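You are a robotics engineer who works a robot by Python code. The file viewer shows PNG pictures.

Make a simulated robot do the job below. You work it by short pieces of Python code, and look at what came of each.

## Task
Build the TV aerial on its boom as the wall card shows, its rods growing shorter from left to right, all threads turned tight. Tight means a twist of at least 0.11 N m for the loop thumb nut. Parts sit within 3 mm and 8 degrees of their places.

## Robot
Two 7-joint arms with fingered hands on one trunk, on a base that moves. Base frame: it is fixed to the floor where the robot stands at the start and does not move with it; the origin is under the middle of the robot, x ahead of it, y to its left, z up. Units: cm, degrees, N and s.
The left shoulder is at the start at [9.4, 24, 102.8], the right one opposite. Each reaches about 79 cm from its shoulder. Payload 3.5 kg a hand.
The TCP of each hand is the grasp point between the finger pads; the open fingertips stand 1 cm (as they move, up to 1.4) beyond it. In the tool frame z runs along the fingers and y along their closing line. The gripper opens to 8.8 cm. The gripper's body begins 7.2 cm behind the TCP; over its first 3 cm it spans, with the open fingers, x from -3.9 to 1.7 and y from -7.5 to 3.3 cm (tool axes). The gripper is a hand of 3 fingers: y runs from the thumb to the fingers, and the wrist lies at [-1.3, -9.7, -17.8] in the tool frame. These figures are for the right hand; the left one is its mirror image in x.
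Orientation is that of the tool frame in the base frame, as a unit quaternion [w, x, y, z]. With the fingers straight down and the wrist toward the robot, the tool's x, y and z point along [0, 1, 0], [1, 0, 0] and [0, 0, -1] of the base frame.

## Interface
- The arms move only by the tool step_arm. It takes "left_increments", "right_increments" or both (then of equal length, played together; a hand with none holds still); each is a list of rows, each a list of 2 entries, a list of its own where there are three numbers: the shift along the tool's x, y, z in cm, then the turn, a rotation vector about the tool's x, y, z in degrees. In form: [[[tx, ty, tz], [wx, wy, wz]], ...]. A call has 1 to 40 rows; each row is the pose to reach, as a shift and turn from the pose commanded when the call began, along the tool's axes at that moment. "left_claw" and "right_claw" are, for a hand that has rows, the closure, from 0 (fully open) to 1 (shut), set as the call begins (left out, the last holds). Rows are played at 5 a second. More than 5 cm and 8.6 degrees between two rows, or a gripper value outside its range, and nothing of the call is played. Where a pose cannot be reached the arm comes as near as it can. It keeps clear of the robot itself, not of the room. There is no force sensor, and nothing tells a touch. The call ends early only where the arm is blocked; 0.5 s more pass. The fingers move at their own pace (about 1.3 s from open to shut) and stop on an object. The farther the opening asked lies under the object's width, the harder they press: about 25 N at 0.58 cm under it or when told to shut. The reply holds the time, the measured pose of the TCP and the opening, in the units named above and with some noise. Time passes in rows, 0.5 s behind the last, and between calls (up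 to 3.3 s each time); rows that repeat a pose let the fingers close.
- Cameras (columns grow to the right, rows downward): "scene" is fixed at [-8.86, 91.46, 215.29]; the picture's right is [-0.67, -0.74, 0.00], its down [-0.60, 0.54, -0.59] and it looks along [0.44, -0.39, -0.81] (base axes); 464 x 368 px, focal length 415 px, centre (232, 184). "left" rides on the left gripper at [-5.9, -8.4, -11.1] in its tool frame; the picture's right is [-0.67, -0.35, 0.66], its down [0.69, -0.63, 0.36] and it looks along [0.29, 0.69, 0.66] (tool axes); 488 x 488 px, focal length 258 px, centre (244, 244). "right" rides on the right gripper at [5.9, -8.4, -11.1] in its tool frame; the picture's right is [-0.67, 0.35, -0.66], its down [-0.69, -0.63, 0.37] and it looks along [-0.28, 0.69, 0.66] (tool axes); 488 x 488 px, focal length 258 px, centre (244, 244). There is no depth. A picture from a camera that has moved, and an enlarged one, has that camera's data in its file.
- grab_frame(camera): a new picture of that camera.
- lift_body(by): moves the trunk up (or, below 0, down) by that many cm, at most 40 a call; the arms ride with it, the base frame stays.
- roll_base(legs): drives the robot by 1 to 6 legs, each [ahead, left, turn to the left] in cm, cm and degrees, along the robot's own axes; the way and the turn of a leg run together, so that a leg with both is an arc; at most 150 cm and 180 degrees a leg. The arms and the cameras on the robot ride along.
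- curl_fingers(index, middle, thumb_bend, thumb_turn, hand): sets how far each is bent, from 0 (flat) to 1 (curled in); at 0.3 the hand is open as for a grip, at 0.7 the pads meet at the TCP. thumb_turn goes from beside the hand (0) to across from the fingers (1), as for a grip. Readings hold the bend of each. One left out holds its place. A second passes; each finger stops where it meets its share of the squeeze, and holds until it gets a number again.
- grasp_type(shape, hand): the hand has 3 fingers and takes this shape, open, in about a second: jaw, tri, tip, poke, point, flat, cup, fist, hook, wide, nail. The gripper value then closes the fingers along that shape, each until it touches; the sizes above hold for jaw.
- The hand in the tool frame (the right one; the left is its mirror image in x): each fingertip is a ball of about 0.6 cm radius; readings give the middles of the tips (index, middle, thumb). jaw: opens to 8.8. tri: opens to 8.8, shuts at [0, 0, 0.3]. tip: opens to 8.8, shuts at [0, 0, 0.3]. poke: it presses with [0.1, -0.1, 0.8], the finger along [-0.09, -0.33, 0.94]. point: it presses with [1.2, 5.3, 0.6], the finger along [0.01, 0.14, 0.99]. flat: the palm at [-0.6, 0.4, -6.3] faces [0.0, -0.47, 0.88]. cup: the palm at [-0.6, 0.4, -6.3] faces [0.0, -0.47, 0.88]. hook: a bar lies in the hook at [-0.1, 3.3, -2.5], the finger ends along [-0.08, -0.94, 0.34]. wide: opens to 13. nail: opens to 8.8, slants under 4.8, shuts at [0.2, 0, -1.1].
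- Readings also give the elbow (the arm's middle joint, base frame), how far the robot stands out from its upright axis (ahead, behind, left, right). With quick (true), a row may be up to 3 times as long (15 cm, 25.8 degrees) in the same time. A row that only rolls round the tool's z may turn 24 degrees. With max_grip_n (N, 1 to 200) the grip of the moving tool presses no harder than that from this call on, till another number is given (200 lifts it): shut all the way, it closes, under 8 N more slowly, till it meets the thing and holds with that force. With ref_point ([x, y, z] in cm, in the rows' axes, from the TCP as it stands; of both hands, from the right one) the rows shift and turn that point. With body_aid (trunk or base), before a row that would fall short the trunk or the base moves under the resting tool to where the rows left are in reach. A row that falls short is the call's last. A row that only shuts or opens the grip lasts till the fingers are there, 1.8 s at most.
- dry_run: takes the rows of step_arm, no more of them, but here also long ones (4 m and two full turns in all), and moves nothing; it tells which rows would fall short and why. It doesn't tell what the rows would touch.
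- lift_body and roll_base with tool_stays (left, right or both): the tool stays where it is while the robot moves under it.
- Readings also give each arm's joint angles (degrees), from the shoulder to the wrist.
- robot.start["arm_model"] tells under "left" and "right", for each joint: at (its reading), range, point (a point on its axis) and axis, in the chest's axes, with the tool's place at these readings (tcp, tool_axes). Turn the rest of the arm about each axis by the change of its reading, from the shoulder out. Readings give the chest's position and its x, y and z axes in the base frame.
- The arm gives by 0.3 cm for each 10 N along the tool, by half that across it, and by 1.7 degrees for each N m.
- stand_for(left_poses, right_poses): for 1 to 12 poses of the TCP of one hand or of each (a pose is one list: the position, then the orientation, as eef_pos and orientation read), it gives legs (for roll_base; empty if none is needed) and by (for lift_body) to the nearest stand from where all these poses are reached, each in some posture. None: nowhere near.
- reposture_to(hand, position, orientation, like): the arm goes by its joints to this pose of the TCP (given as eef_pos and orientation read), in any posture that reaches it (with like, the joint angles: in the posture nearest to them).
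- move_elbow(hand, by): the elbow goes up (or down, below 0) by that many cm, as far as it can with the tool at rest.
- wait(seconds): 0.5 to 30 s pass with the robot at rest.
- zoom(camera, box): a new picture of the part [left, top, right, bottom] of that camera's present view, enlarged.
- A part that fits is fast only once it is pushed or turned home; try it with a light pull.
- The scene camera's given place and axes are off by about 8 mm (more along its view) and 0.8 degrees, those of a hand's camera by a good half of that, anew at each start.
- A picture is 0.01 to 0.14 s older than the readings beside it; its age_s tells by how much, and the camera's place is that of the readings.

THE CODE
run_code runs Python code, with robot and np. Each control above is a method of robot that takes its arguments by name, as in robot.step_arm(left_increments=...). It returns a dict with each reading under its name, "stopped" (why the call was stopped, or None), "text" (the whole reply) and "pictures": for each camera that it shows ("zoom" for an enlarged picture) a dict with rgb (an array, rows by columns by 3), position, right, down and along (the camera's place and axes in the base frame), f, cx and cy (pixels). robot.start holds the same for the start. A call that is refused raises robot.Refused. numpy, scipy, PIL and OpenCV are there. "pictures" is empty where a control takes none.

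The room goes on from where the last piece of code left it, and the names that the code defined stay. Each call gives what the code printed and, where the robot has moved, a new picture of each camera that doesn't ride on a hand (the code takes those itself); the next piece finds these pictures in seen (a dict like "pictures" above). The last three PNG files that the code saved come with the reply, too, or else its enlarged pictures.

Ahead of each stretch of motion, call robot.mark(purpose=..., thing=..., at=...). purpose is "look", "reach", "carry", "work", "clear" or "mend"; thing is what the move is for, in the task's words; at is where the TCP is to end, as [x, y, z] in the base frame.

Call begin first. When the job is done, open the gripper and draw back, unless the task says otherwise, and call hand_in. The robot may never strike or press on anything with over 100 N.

Request:
begin()

```text
The code runs in /workdir/runs/start0.
time_s: 0.0
left_eef_pos: [37.68, 33.17, 108.87]
left_orientation: [0.001, 0.707, 0.707, -0.001]
left_gripper_width: 8.78
left_shape: jaw
left_bend: [0.3, 0.3, 0.3, 0.97]
left_fingertips: [[-0.5, 4.87, 0.23], [0.89, 4.98, 0.29], [-0.04, -4.98, 0.07]]
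left_joint angles: [0.8, 101.6, 66.5, 125.9, 143.8, -119.1, 87.3]
left_elbow: [12.94, 53.2, 110.72]
right_eef_pos: [40.29, -3.74, 117.09]
right_orientation: [-0.001, 0.707, 0.707, -0.001]
right_gripper_width: 8.75
right_shape: jaw
right_bend: [0.3, 0.3, 0.3, 0.97]
right_fingertips: [[0.49, 4.94, 0.21], [-0.9, 4.98, 0.31], [0.05, -4.99, 0.09]]
right_joint angles: [155.2, 58.3, -78.3, 108.6, -111.9, 117.1, -134.6]
right_elbow: [27.84, -32.9, 128.99]
trunk travel left (down, up): [-12.5, 33.0]
robot x, y, heading: [0.28, 0.01, 0.2]
stands out: [46.7, 23.8, 60.0, 38.7]
chest position: [5.83, 0.11, 103.92]
chest axes: [[0.9587, -0.0003, -0.2844], [0.0, 1.0, -0.0011], [0.2844, 0.0011, 0.9587]]
at 0 s; pictures: scene
```

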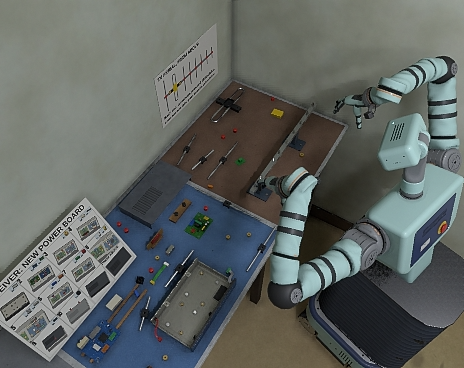

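```python
import numpy as np, cv2
from PIL import Image
print(robot.start.keys())
print(robot.start['arm_model'])
def save(p,name):
    Image.fromarray(np.asarray(p['rgb']).astype(np.uint8)).save(name)
z=robot.zoom(camera='scene',box=[145,15,230,135]); p=z['pictures']['zoom']; print(p['rgb'].shape, {k:v for k,v in p.items() if k!='rgb'}); save(p,'card.png')
z=robot.zoom(camera='scene',box=[160,70,350,220]); p=z['pictures']['zoom']; save(p,'table.png')
z=robot.grab_frame(camera='right'); p=z['pictures']['right']; save(p,'right.png')
```

```text
dict_keys(['stopped', 'text', 'time_s', 'left_eef_pos', 'left_orientation', 'left_gripper_width', 'left_shape', 'left_bend', 'left_fingertips', 'left_joint angles', 'left_elbow', 'right_eef_pos', 'right_orientation', 'right_gripper_width', 'right_shape', 'right_bend', 'right_fingertips', 'right_joint angles', 'right_elbow', 'trunk travel left (down, up)', 'robot x, y, heading', 'stands out', 'chest position', 'chest axes', 'pictures', 'arm_model'])
{'left': {'at': [0.83, 101.63, 66.47, 125.86, 143.77, -119.14, 87.26], 'range': [[-66.0, 170.0], [-23.0, 147.0], [-147.0, 147.0], [2.0, 144.0], [-164.0, 164.0], [-164.0, 164.0], [-172.0, 172.0]], 'point': [[3.65, 17.18, 0.07], [3.67, 23.92, 0.08], [3.68, 32.77, 1.91], [4.79, 52.87, 8.79], [8.28, 48.21, 16.42], [14.32, 34.11, 28.36], [18.75, 34.11, 25.1]], 'axis': [[0.0012, -0.955, -0.2966], [0.9998, -0.004, 0.0169], [-0.0005, -0.9792, -0.2027], [0.9236, 0.0773, -0.3754], [-0.3104, 0.7255, -0.6143], [-0.9155, -0.0411, -0.4003], [-0.8054, -0.0011, 0.5927]], 'slides': [False, False, False, False, False, False, False], 'tcp': [28.69, 32.86, 14.1], 'tool_axes': [[-0.0004, 1.0, 0.0013], [0.9581, 0.0, 0.2866], [0.2866, 0.0014, -0.9581]]}, 'right': {'at': [155.23, 58.31, -78.33, 108.57, -111.93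, 117.09, -134.62], 'range': [[-66.0, 170.0], [-23.0, 147.0], [-147.0, 147.0], [2.0, 144.0], [-164.0, 164.0], [-164.0, 164.0], [-172.0, 172.0]], 'point': [[3.66, -17.42, 0.03], [4.48, -23.04, 3.66], [7.31, -26.89, 11.32], [14.16, -33.29, 30.43], [14.91, -24.56, 34.33], [14.53, -5.29, 36.87], [18.96, -5.28, 33.61]], 'axis': [[-0.0006, -0.9557, 0.2945], [0.9093, -0.1231, -0.3976], [0.3132, -0.4269, 0.8483], [-0.9459, -0.0607, 0.3186], [-0.0195, 0.9912, 0.1307], [0.0361, 0.6097, -0.7918], [0.8049, 0.002, -0.5935]], 'slides': [False, False, False, False, False, False, False], 'tcp': [28.9, -3.98, 22.6], 'tool_axes': [[-0.0012, 1.0, 0.0018], [0.9583, 0.0006, 0.2856], [0.2856, 0.0021, -0.9583]]}}
(368, 464, 3) {'position': array([ -8.86,  91.46, 215.29]), 'right': array([-0.667, -0.745,  0.   ]), 'down': array([-0.6015,  0.5386, -0.59  ]), 'along': array([ 0.4396, -0.3936, -0.8074]), 'f': 1272.8, 'cx': 368.5, 'cy': 518.3, 'age_s': 0.028}
at 0 s; pictures: card.png, table.png, right.png
```

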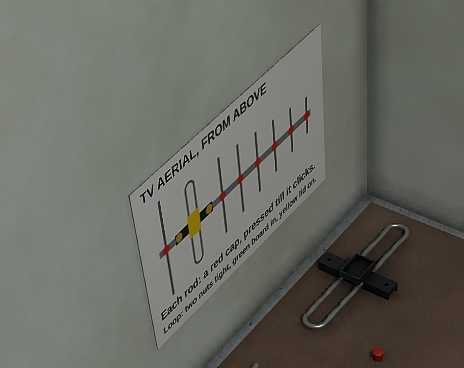

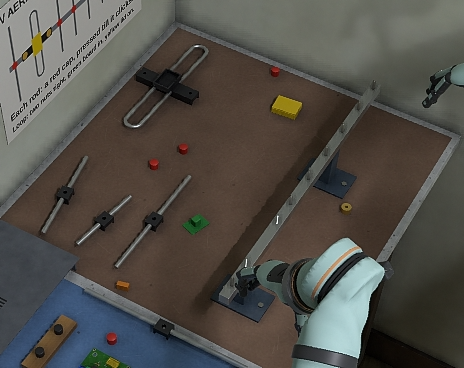

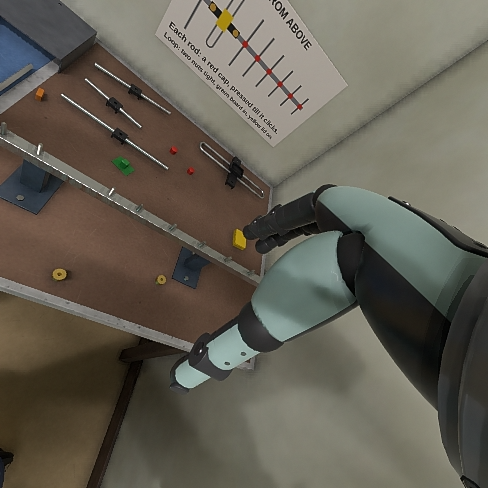

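```python
def Z(cam,box,name):
    z=robot.zoom(camera=cam,box=box); p=z['pictures']['zoom']; save(p,name); return p
def G(cam,name):
    z=robot.grab_frame(camera=cam); p=z['pictures'][cam]; save(p,name); return p
pl0=G('left','left.png')
pc=Z('scene',[150,30,225,130],'card.png')
pc=Z('right',[140,0,350,150],'card2.png')
```

```text
at 0 s; pictures: left.png, card.png, card2.png
```

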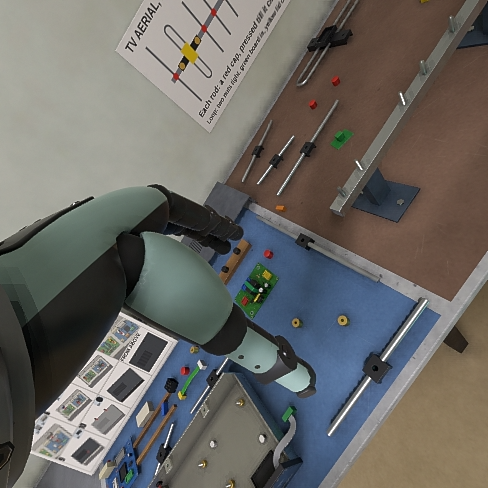

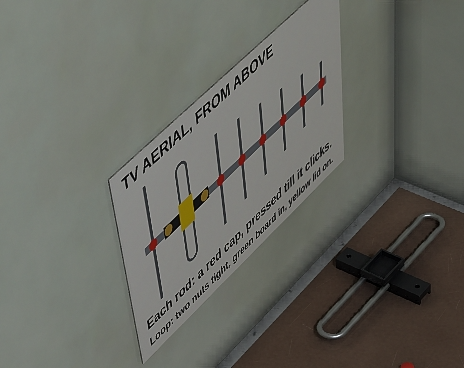

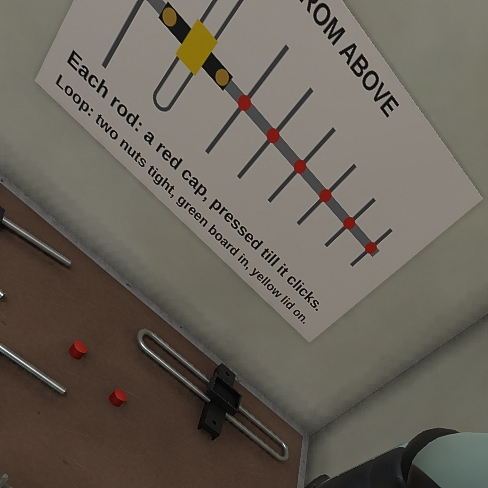

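```python
Z('scene',[150,180,280,283],'a.png')
Z('scene',[100,250,250,368],'b.png')
Z('scene',[0,195,150,368],'c.png')
```

```text
at 0 s; pictures: a.png, b.png, c.png
```

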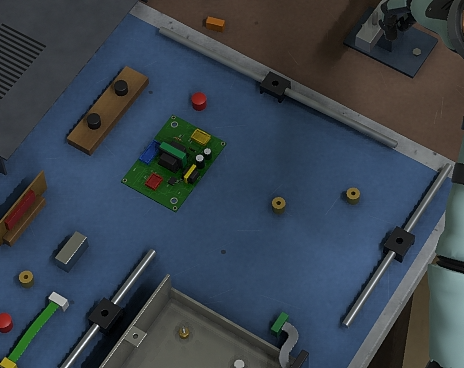

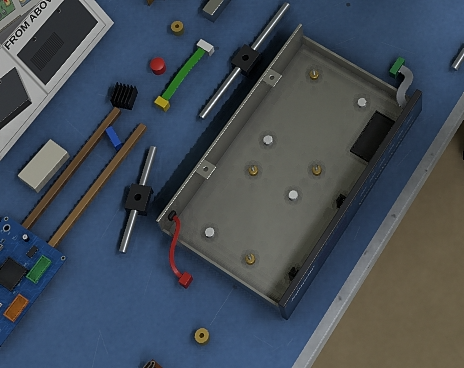

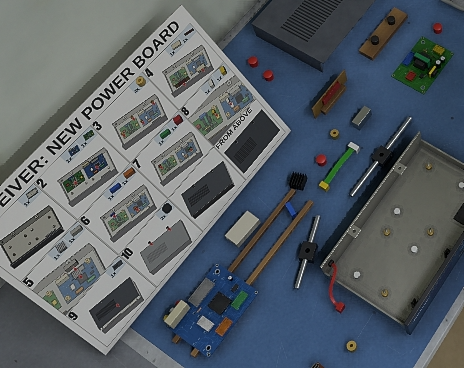

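```python
def mosaic(cam,box,S=6):
    W,H=(464,368) if cam=='scene' else (488,488)
    base=robot.grab_frame(camera=cam)['pictures'][cam]
    x0,y0,x1,y1=box
    out=np.zeros((int((y1-y0)*S),int((x1-x0)*S),3),np.float32); wt=np.zeros(out.shape[:2],np.float32)
    tw,th=W/S,H/S
    nx=max(1,int(np.ceil((x1-x0)/(tw-2)))); ny=max(1,int(np.ceil((y1-y0)/(th-2))))
    F=base['f']*S; CX=(base['cx']-x0)*S; CY=(base['cy']-y0)*S
    for i in range(nx):
        for j in range(ny):
            l=min(max(x0-1+i*(tw-2),0),W-tw); t=min(max(y0-1+j*(th-2),0),H-th)
            p=robot.zoom(camera=cam,box=[l,t,l+tw,t+th])['pictures']['zoom']
            s=F/p['f']
            M=np.array([[s,0,CX-s*p['cx']+0.5*s-0.5],[0,s,CY-s*p['cy']+0.5*s-0.5]])
            im=cv2.warpAffine(np.asarray(p['rgb']).astype(np.float32),M,(out.shape[1],out.shape[0]))
            w=cv2.warpAffine(np.ones(p['rgb'].shape[:2],np.float32),M,(out.shape[1],out.shape[0]))
            out+=im; wt+=w
    out/=np.maximum(wt,1e-6)[...,None]
    q=dict(base); q.update(rgb=out.clip(0,255).astype(np.uint8),f=F,cx=CX,cy=CY)
    return q
import time
t=time.time()
MS=mosaic('scene',[40,60,360,368])
print(time.time()-t, MS['rgb'].shape, MS['f'],MS['cx'],MS['cy'])
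def crop(p,box,name,s=1,gain=1.0):
    x0,y0,x1,y1=[int(v) for v in box]
    im=np.asarray(p['rgb'])[y0:y1,x0:x1].astype(np.float32)
    im=(255*(im/255)**(1/gain)).clip(0,255).astype(np.uint8)
    if s!=1: im=cv2.resize(im,None,fx=s,fy=s,interpolation=cv2.INTER_CUBIC)
    Image.fromarray(im).save(name)
crop(MS,[700,60,1900,1060],'a.png',gain=1.3)
crop(MS,[200,700,1500,1848],'b.png',gain=1.3)
```

```text
23.198932886123657 (1848, 1920, 3) 2490.0 1152.0 744.0
at 0 s; pictures: a.png, b.png
```

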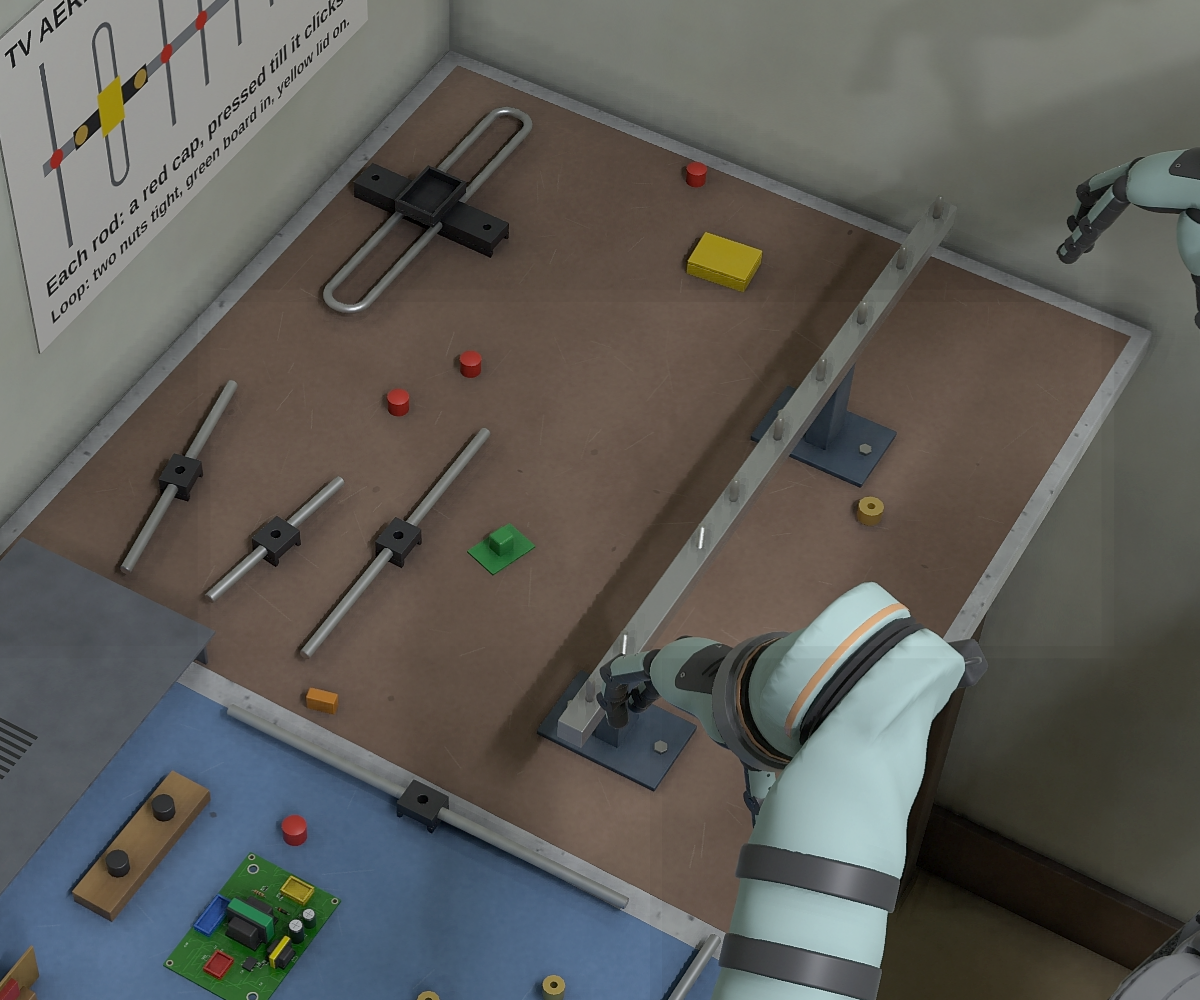

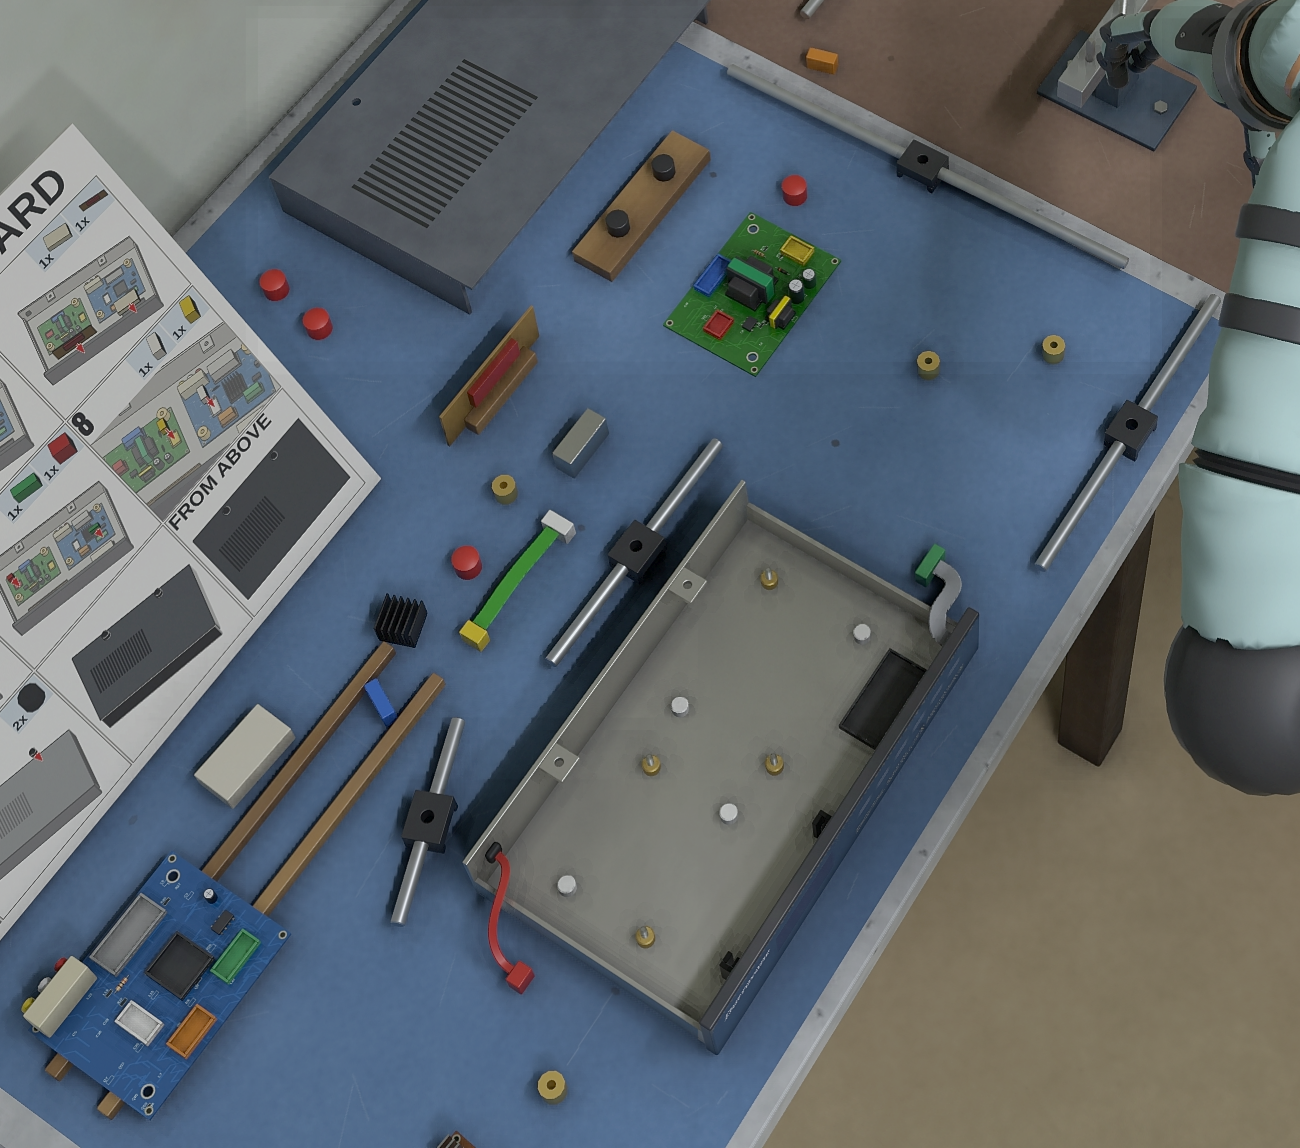

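```python
t=time.time()
MR=mosaic('right',[0,20,320,400],S=5)
ML=mosaic('left',[160,0,488,488],S=4)
print(time.time()-t)
crop(MR,[0,0,1600,1900],'a.png',gain=1.3)
crop(ML,[0,0,1312,1952],'b.png',gain=1.3)
for M in (MS,MR,ML): print({k:v for k,v in M.items() if k!='rgb'})
import pickle
pickle.dump((MS,MR,ML),open('m0.pkl','wb'))
```

```text
27.653338193893433
{'position': array([ -8.86,  91.46, 215.29]), 'right': array([-0.667, -0.745,  0.   ]), 'down': array([-0.6015,  0.5386, -0.59  ]), 'along': array([ 0.4396, -0.3936, -0.8074]), 'f': 2490.0, 'cx': 1152.0, 'cy': 744.0, 'age_s': 0.028}
{'position': array([ 31.95,   2.16, 127.98]), 'right': array([ 0.3503, -0.6689,  0.6556]), 'down': array([-0.629 , -0.6867, -0.3645]), 'along': array([ 0.694 , -0.2846, -0.6613]), 'f': 1292.5, 'cx': 1220.0, 'cy': 1120.0, 'age_s': 0.049}
{'position': array([ 29.28,  27.19, 120.08]), 'right': array([-0.3494, -0.6703, -0.6547]), 'down': array([-0.6293,  0.6855, -0.366 ]), 'along': array([ 0.6941,  0.2841, -0.6614]), 'f': 1034.0, 'cx': 336.0, 'cy': 976.0, 'age_s': 0.03}
at 0 s; pictures: a.png, b.png
```

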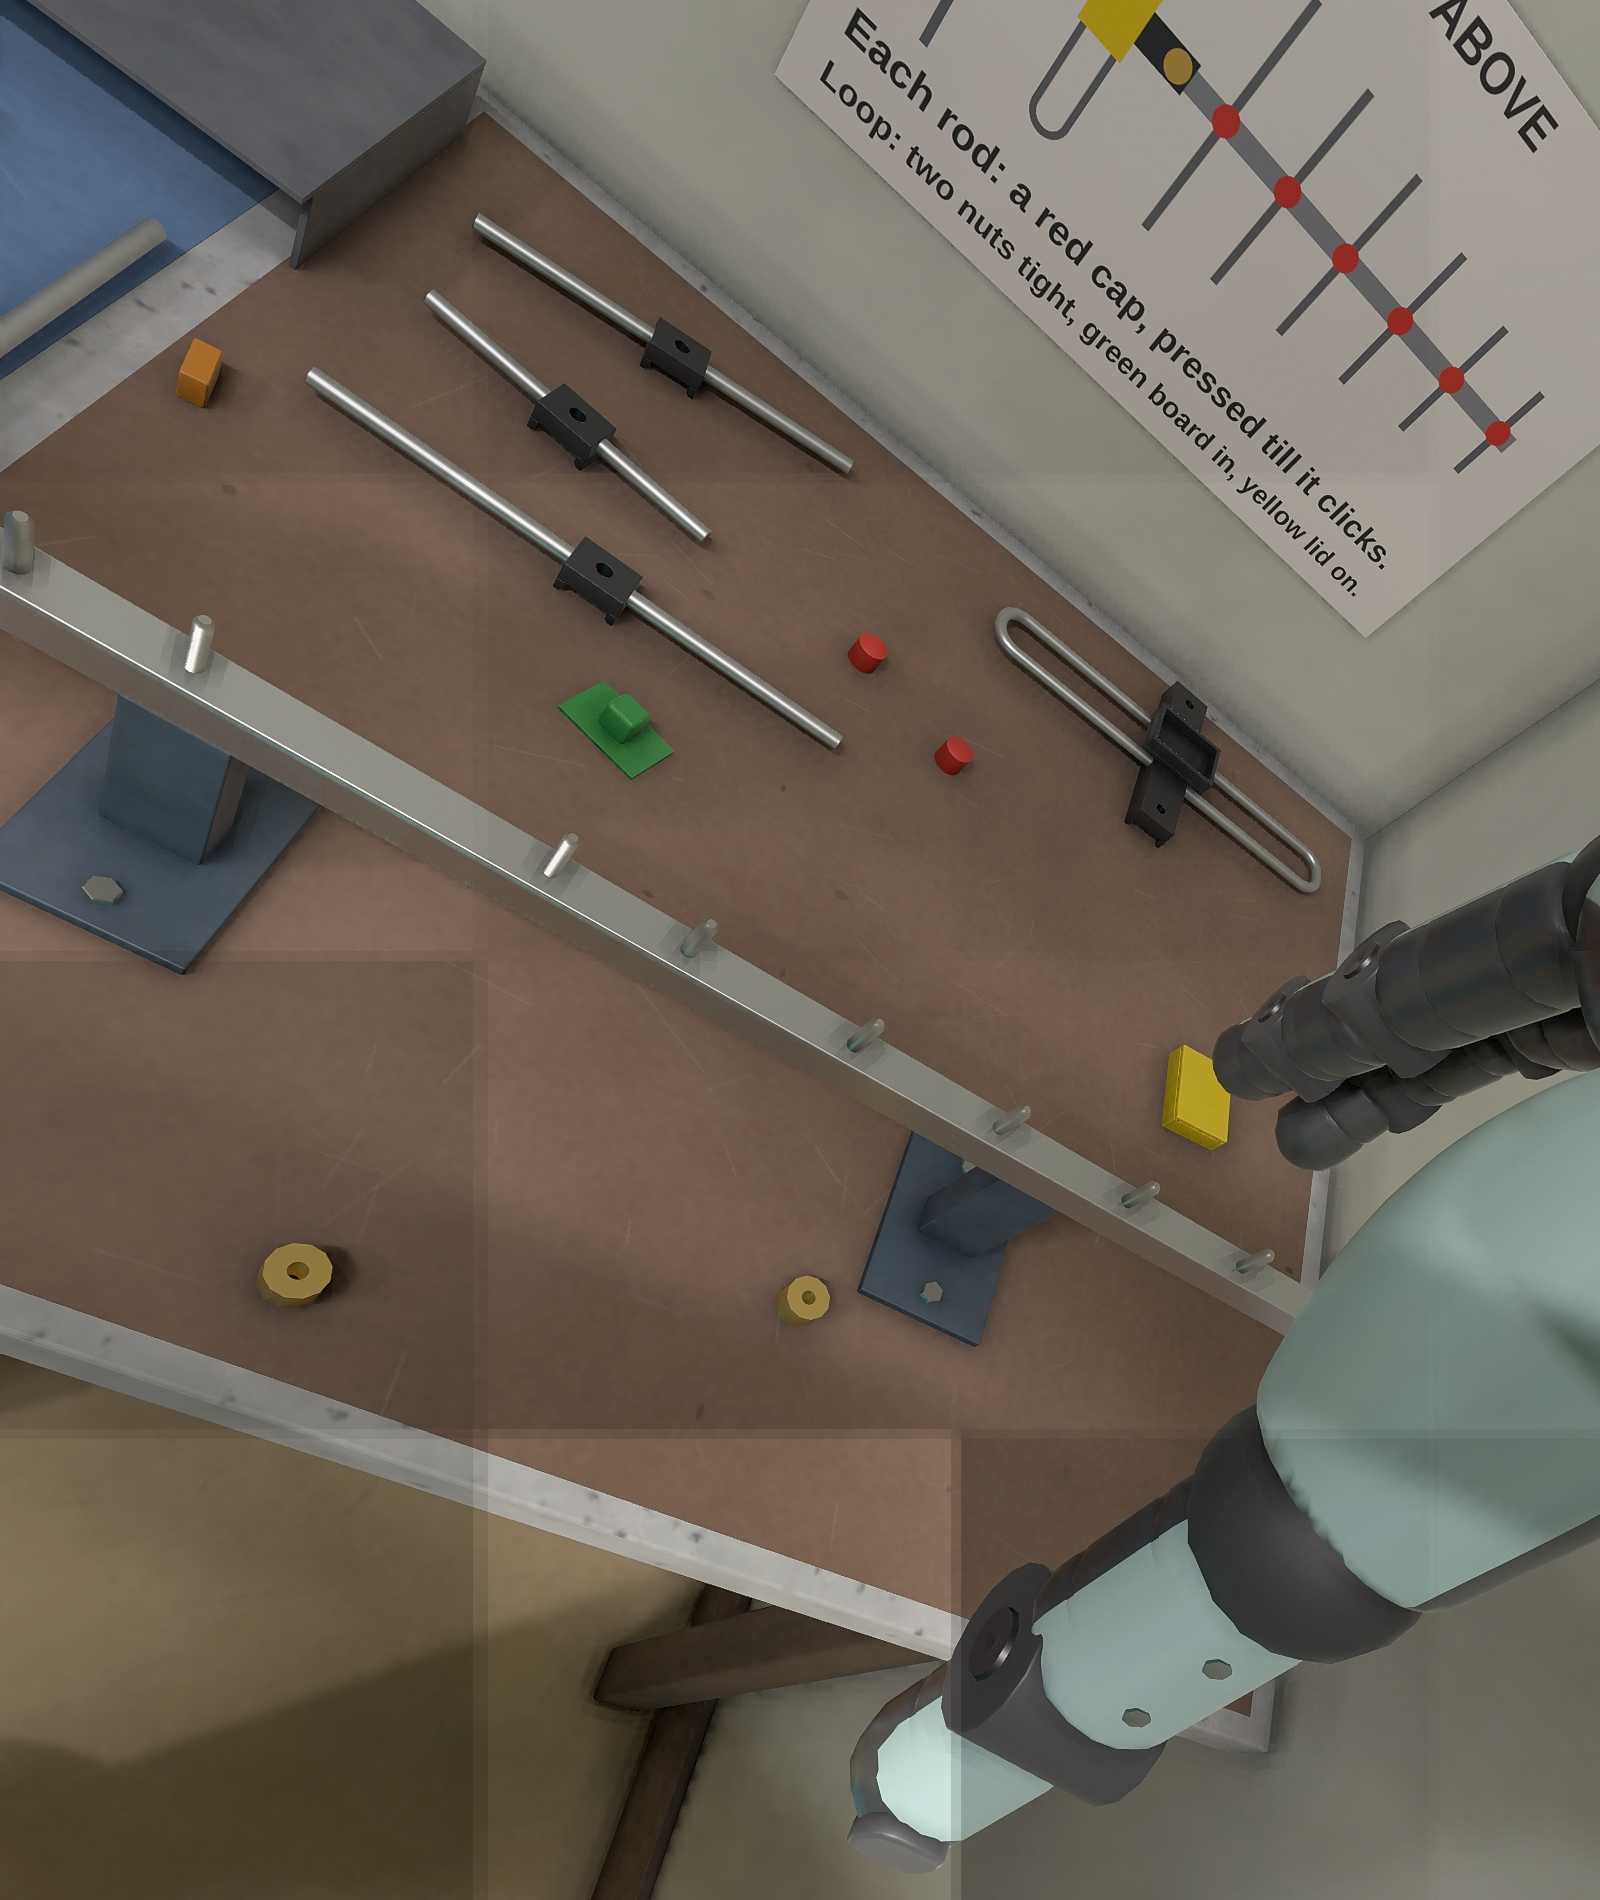

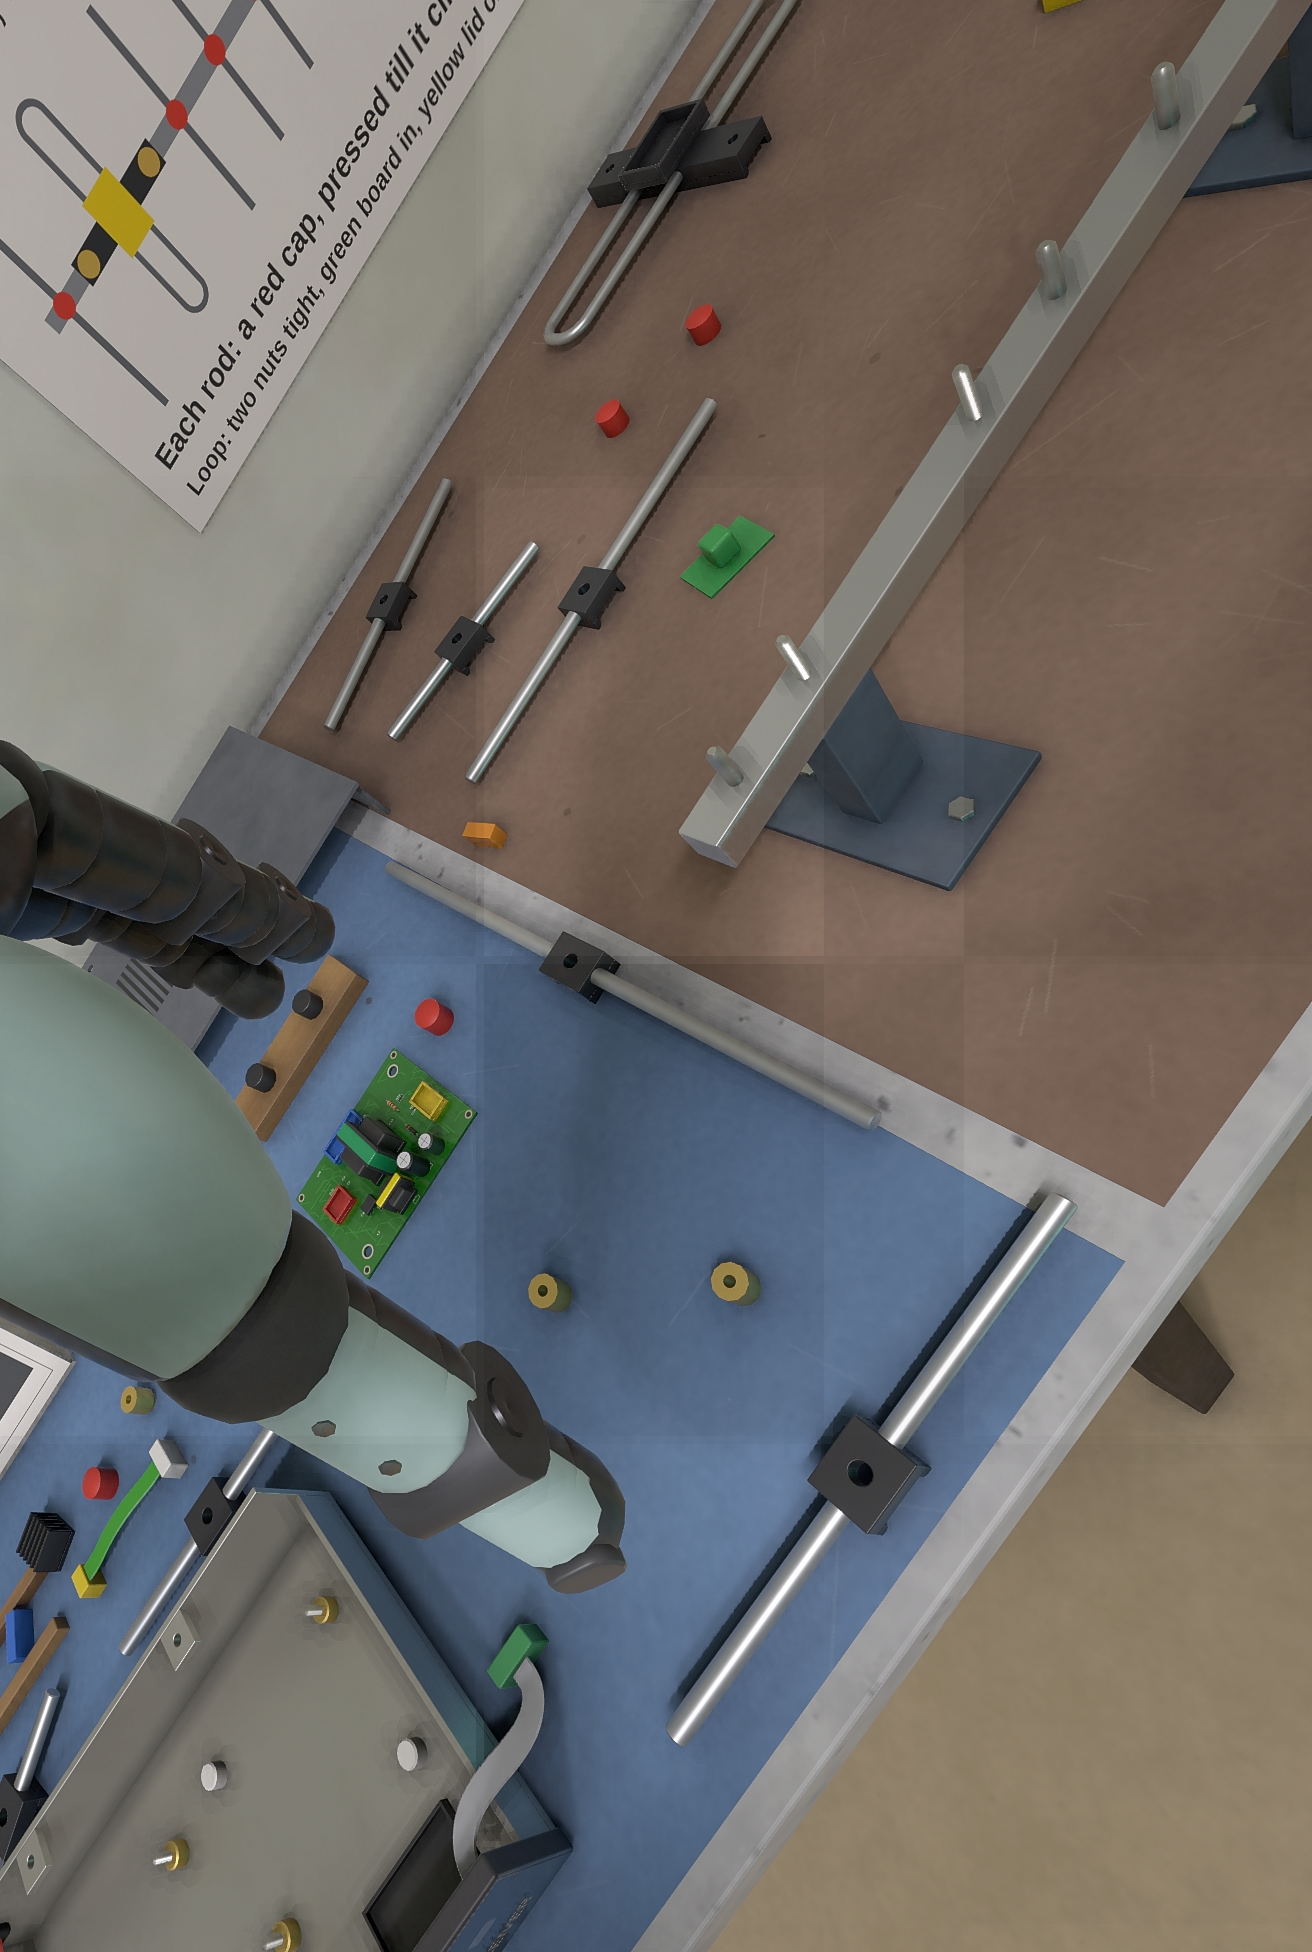

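```python
from scipy.spatial.transform import Rotation as Rot
from scipy.optimize import least_squares
np.set_printoptions(precision=2,suppress=True,linewidth=160)
def camR(p): 
    R=np.array([p['right'],p['down'],p['along']],float).T
    u,s,vt=np.linalg.svd(R); return u@vt
def proj(p,X):
    X=np.asarray(X,float); c=(X-p['position'])@camR(p)
    return np.stack([p['cx']+p['f']*c[...,0]/c[...,2],p['cy']+p['f']*c[...,1]/c[...,2]],-1)
def ray(p,uv):
    d=camR(p)@np.array([(uv[0]-p['cx'])/p['f'],(uv[1]-p['cy'])/p['f'],1]); return d/np.linalg.norm(d)
def onz(p,uv,z):
    d=ray(p,uv); return p['position']+d*(z-p['position'][2])/d[2]
def tri(obs):
    A=np.zeros((3,3)); b=np.zeros(3)
    for p,uv in obs:
        d=ray(p,uv); M=np.eye(3)-np.outer(d,d); A+=M; b+=M@p['position']
    X=np.linalg.solve(A,b)
    return X,[np.linalg.norm(np.cross(X-p['position'],ray(p,uv))) for p,uv in obs]
pts={
'P0':dict(S=(1290,743),R=(18,517),L=(714,752)),
'S1':dict(S=(1326,697),R=(204,620),L=(783,640)),
'S2':dict(S=(1402,590),R=(571,838),L=(961,369)),
'P1':dict(S=(1435,543),R=(710,924),L=(1047,245)),
'P2':dict(S=(1480,480),R=(878,1023),L=(1163,68)),
'P3':dict(S=(1523,422),R=(1024,1110)),
'P4':dict(S=(1564,365),R=(1153,1186)),
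'P5':dict(S=(1603,311),R=(1268,1254)),
'rA':dict(S=(880,530),R=(682,347),L=(384,599)),
'rB':dict(S=(976,594),R=(577,414),L=(457,638)),
'rC':dict(S=(1098,595),R=(604,570),L=(584,589)),
'rD':dict(S=(1123,859),L=(570,961)),
'rE':dict(S=(1332,1124),L=(860,1473)),
'rF':dict(S=(836,1246),L=(207,1516)),
'nutA':dict(S=(1571,566),R=(808,1297)),
'lh1':dict(S=(1075,237),R=(1189,704),L=(610,168)),
'lh2':dict(S=(1187,287),R=(1161,809),L=(735,137)),
'bolt1':dict(S=(1361,806),R=(102,888),L=(961,807)),
'bolt2':dict(S=(1566,508),R=(932,1291)),
'n3':dict(S=(1128,1061),L=(542,1291)),
'n4':dict(S=(1254,1045),L=(729,1281)),
'tab1':dict(S=(887,1284),L=(177,1640)),
'tab2':dict(S=(759,1462),L=(30,1861)),
'pcb1':dict(S=(953,929),L=(392,1071)),
'pcb2':dict(S=(953,1056),L=(367,1251)),
}
CAM=dict(S=MS,R=MR,L=ML)
for k,v in pts.items():
    X,e=tri([(CAM[c],uv) for c,uv in v.items()]); 
    s=''
    if 'R' in v and 'L' in v: s=tri([(CAM[c],v[c]) for c in 'RL'])
    print(k,X,np.round(e,2),s)
```

```text
P0 [53.7  23.9  91.16] [0.71 0.35 0.6 ] (array([53.34, 23.49, 92.14]), [np.float64(0.12876910763991664), np.float64(0.12876910763993557)])
S1 [54.76 19.85 91.51] [0.85 0.43 0.58] (array([54.58, 19.53, 92.34]), [np.float64(0.1339358750023551), np.float64(0.13393587500237458)])
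S2 [57.51 10.21 91.77] [0.86 0.41 0.53] (array([57.43,  9.97, 92.4 ]), [np.float64(0.09870056141483834), np.float64(0.0987005614148293)])
P1 [58.8   5.78 91.73] [0.78 0.38 0.46] (array([58.75,  5.58, 92.24]), [np.float64(0.09319133154655396), np.float64(0.09319133154655339)])
P2 [60.44 -0.13 91.99] [0.67 0.38 0.33] (array([60.54, -0.34, 92.27]), [np.float64(0.0753019526792608), np.float64(0.0753019526792599)])
P3 [62.4  -6.15 91.54] [0.49 0.49] 
P4 [ 63.91 -11.92  91.94] [0.45 0.45] 
P5 [ 65.38 -17.57  92.33] [0.42 0.42] 
rA [90.83 27.86 82.08] [0.48 0.25 0.48] (array([89.74, 27.44, 83.04]), [np.float64(0.14086138786863964), np.float64(0.14086138786862196)])
rB [81.77 26.54 82.15] [0.52 0.28 0.49] (array([80.85, 26.13, 83.13]), [np.float64(0.14972836790660327), np.float64(0.149728367906592)])
rC [76.06 20.27 82.19] [0.56 0.26 0.49] (array([75.35, 19.98, 83.11]), [np.float64(0.11734329067810653), np.float64(0.1173432906781135)])
rD [59.11 33.27 80.98] [0.44 0.44] 
rE [36.43 36.49 80.17] [0.18 0.18] 
rF [49.74 63.84 81.09] [0.2 0.2] 
nutA [56.34 -6.07 81.7 ] [0.5 0.5] 
lh1 [103.81  -1.71  82.58] [0.37 0.1  0.36] (array([102.86,  -1.66,  83.21]), [np.float64(0.06649849084385975), np.float64(0.06649849084385336)])
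lh2 [93.84 -4.45 82.75] [0.46 0.16 0.38] (array([93.12, -4.43, 83.36]), [np.float64(0.08920696116971218), np.float64(0.08920696116972315)])
bolt1 [51.84 18.7  81.24] [0.68 0.38 0.59] (array([51.51, 18.42, 82.5 ]), [np.float64(0.13746245619939923), np.float64(0.13746245619940786)])
bolt2 [60.27 -9.96 81.6 ] [0.48 0.48] 
n3 [47.86 42.88 80.58] [0.31 0.31] 
n4 [43.67 36.23 80.19] [0.31 0.31] 
tab1 [44.37 63.88 84.74] [0.16 0.16] 
tab2 [40.83 75.36 84.86] [0.12 0.12] 
pcb1 [62.96 44.42 79.67] [0.39 0.39] 
pcb2 [55.73 50.34 79.67] [0.31 0.31]
at 0 s; pictures: none, as the robot has not moved
```

```python
for i in range(4):
    z=robot.grab_frame(camera='right'); p=z['pictures']['right']
    print(z['time_s'],z['right_eef_pos'],z['right_orientation'],z['robot x, y, heading'],p['position'],np.round(p['along'],4).tolist(),p['f'],p['cx'])
print(z['text'])
Z('scene',[230,180,464,368],'a.png')
p=Z('scene',[280,250,464,368],'b.png'); crop(p,[0,0,464,368],'b.png',s=2,gain=1.8)
p=Z('scene',[200,60,464,270],'c.png'); crop(p,[0,0,464,368],'c.png',s=2,gain=1.5)
```

```text
Traceback (most recent call last):
  File "code7", line 4, in <module>
    print(z['time_s'],z['right_eef_pos'],z['right_orientation'],z['robot x, y, heading'],p['position'],np.round(p['along'],4).tolist(),p['f'],p['cx'])
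          ~^^^^^^^^^^
KeyError: 'time_s'
at 0 s; pictures: none, as the robot has not moved
```

```python
for i in range(3):
    z=robot.grab_frame(camera='right'); p=z['pictures']['right']
    print(p['position'],p['along'].tolist(),p['f'],p['cx'])
print(z.keys(),z['text'])
print(robot.start['text'])
print({k:v for k,v in robot.start.items() if k not in('pictures','arm_model','text')})
print([a for a in dir(robot) if not a.startswith('_')])
Z('scene',[230,180,464,368],'a.png')
p=Z('scene',[280,250,464,368],'b.png'); crop(p,[0,0,464,368],'b.png',s=2,gain=1.8)
p=Z('scene',[200,60,464,270],'c.png'); crop(p,[0,0,464,368],'c.png',s=2,gain=1.5)
```

```text
[ 31.95   2.16 127.98] [0.694, -0.2846, -0.6613] 258.5 244.0
[ 31.95   2.16 127.98] [0.694, -0.2846, -0.6613] 258.5 244.0
[ 31.95   2.16 127.98] [0.694, -0.2846, -0.6613] 258.5 244.0
dict_keys(['stopped', 'text', 'taken', 'pictures']) taken
time_s: 0.0
left_eef_pos: [37.68, 33.17, 108.87]
left_orientation: [0.001, 0.707, 0.707, -0.001]
left_gripper_width: 8.78
left_shape: jaw
left_bend: [0.3, 0.3, 0.3, 0.97]
left_fingertips: [[-0.5, 4.87, 0.23], [0.89, 4.98, 0.29], [-0.04, -4.98, 0.07]]
left_joint angles: [0.8, 101.6, 66.5, 125.9, 143.8, -119.1, 87.3]
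left_elbow: [12.94, 53.2, 110.72]
right_eef_pos: [40.29, -3.74, 117.09]
right_orientation: [-0.001, 0.707, 0.707, -0.001]
right_gripper_width: 8.75
right_shape: jaw
right_bend: [0.3, 0.3, 0.3, 0.97]
right_fingertips: [[0.49, 4.94, 0.21], [-0.9, 4.98, 0.31], [0.05, -4.99, 0.09]]
right_joint angles: [155.2, 58.3, -78.3, 108.6, -111.9, 117.1, -134.6]
right_elbow: [27.84, -32.9, 128.99]
trunk travel left (down, up): [-12.5, 33.0]
robot x, y, heading: [0.28, 0.01, 0.2]
stands out: [46.7, 23.8, 60.0, 38.7]
chest position: [5.83, 0.11, 103.92]
chest axes: [[0.9587, -0.0003, -0.2844], [0.0, 1.0, -0.0011], [0.2844, 0.0011, 0.9587]]
{'stopped': None, 'time_s': 0.0, 'left_eef_pos': [37.68, 33.17, 108.87], 'left_orientation': [0.001, 0.707, 0.707, -0.001], 'left_gripper_width': 8.78, 'left_shape': 'jaw', 'left_bend': [0.3, 0.3, 0.3, 0.97], 'left_fingertips': [[-0.5, 4.87, 0.23], [0.89, 4.98, 0.29], [-0.04, -4.98, 0.07]], 'left_joint angles': [0.8, 101.6, 66.5, 125.9, 143.8, -119.1, 87.3], 'left_elbow': [12.94, 53.2, 110.72], 'right_eef_pos': [40.29, -3.74, 117.09], 'right_orientation': [-0.001, 0.707, 0.707, -0.001], 'right_gripper_width': 8.75, 'right_shape': 'jaw', 'right_bend': [0.3, 0.3, 0.3, 0.97], 'right_fingertips': [[0.49, 4.94, 0.21], [-0.9, 4.98, 0.31], [0.05, -4.99, 0.09]], 'right_joint angles': [155.2, 58.3, -78.3, 108.6, -111.9, 117.1, -134.6], 'right_elbow': [27.84, -32.9, 128.99], 'trunk travel left (down, up)': [-12.5, 33.0], 'robot x, y, heading': [0.28, 0.01, 0.2], 'stands out': [46.7, 23.8, 60.0, 38.7], 'chest position': [5.83, 0.11, 103.92], 'chest axes': [[0.9587, -0.0003, -0.2844], [0.0, 1.0, -0.0011], [0.2844, 0.0011, 0.9587]]}
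['Refused', 'start']
at 0 s; pictures: a.png, b.png, c.png
```

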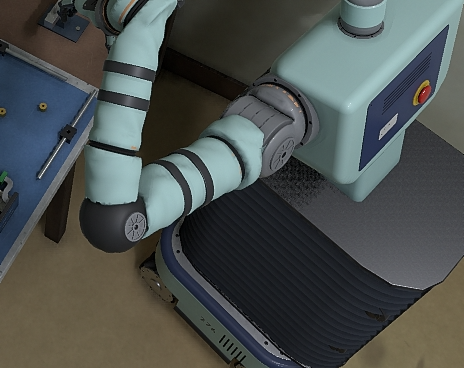

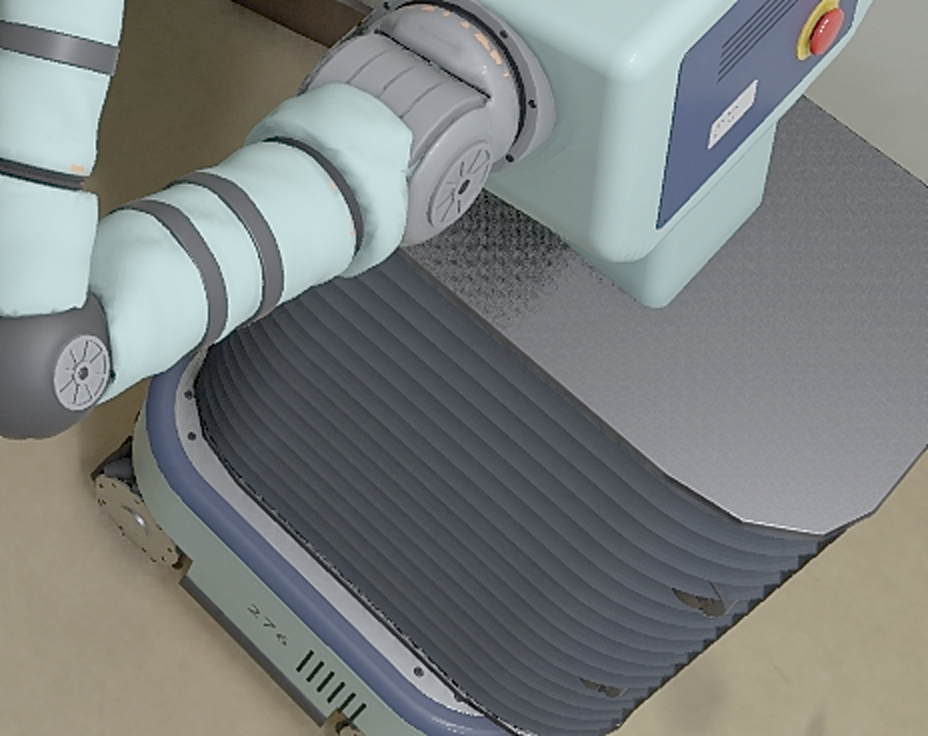

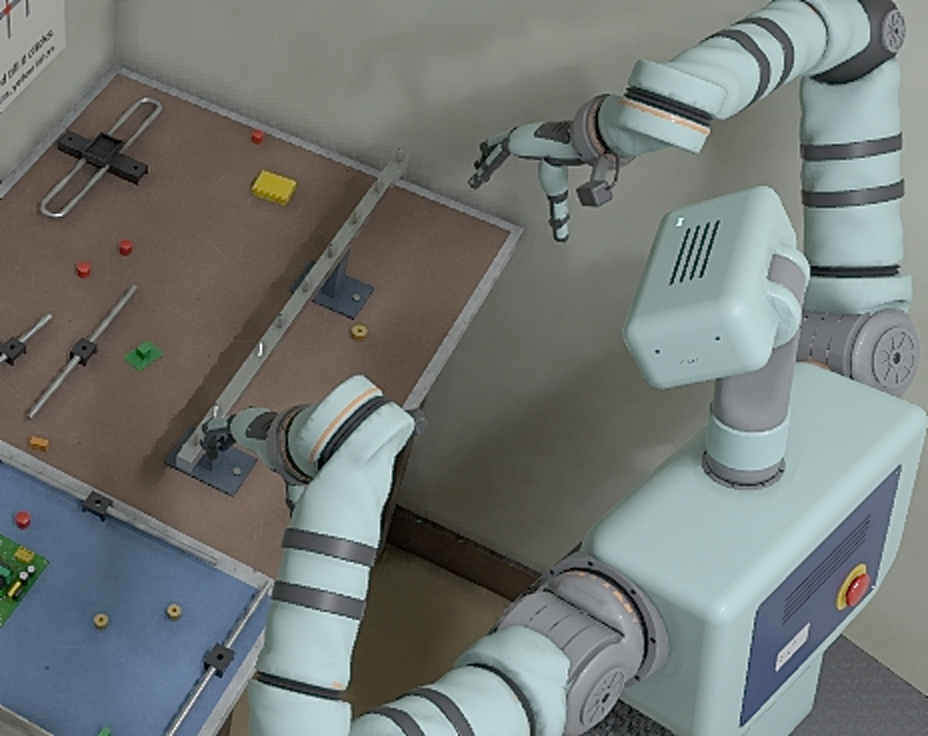

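```python
def corr(p,d):
    q=dict(p); R=camR(p)
    q['position']=np.asarray(p['position'],float)+R@d[:3]
    R2=R@Rot.from_rotvec(np.radians(d[3:6])).as_matrix()
    q['right'],q['down'],q['along']=R2[:,0],R2[:,1],R2[:,2]
    return q
def quatR(q): return Rot.from_quat([q[1],q[2],q[3],q[0]]).as_matrix()
st=robot.start
def tipsW(r,h): return np.array(r[h+'_eef_pos'])+np.array(r[h+'_fingertips'])@quatR(r[h+'_orientation']).T
def draw(p,Xs,box,name,s=1,rad=None,gain=1.4):
    x0,y0,x1,y1=[int(v) for v in box]
    H,W=p['rgb'].shape[:2]; x0=max(x0,0);y0=max(y0,0);x1=min(x1,W);y1=min(y1,H)
    im=np.asarray(p['rgb'])[y0:y1,x0:x1].astype(np.float32)
    im=(255*(im/255)**(1/gain)).clip(0,255).astype(np.uint8)
    im=cv2.resize(im,None,fx=s,fy=s,interpolation=cv2.INTER_CUBIC)
    for X in Xs:
        uv=(proj(p,X)-[x0,y0])*s-0.5
        c=(int(round(uv[0]*16)),int(round(uv[1]*16)))
        cv2.circle(im,c,24,(255,0,255),-1,cv2.LINE_AA,4)
        if rad: cv2.circle(im,c,int(16*rad*s*p['f']/((np.asarray(X)-p['position'])@camR(p)[:,2])),(0,255,0),1,cv2.LINE_AA,4)
    if name: Image.fromarray(im).save(name)
    return im
a=draw(MR,tipsW(st,'right'),[1150,950,1450,1250],None,s=2,rad=0.6,gain=1.8)
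b=draw(MR,tipsW(st,'right'),[780,1600,1080,1900],None,s=2,rad=0.6,gain=1.8)
c=draw(ML,tipsW(st,'left'),[100,800,400,1100],None,s=2,rad=0.6,gain=1.8)
d=draw(ML,tipsW(st,'left'),[400,1350,700,1650],None,s=2,rad=0.6,gain=1.8)
Image.fromarray(np.vstack([np.hstack([a,b]),np.hstack([c,d])])).save('a.png')
draw(MS,list(tipsW(st,'right'))+list(tipsW(st,'left')),[1200,150,1920,950],'b.png',s=1.5,rad=0.6)
```

```text
at 0 s; pictures: a.png, b.png
```

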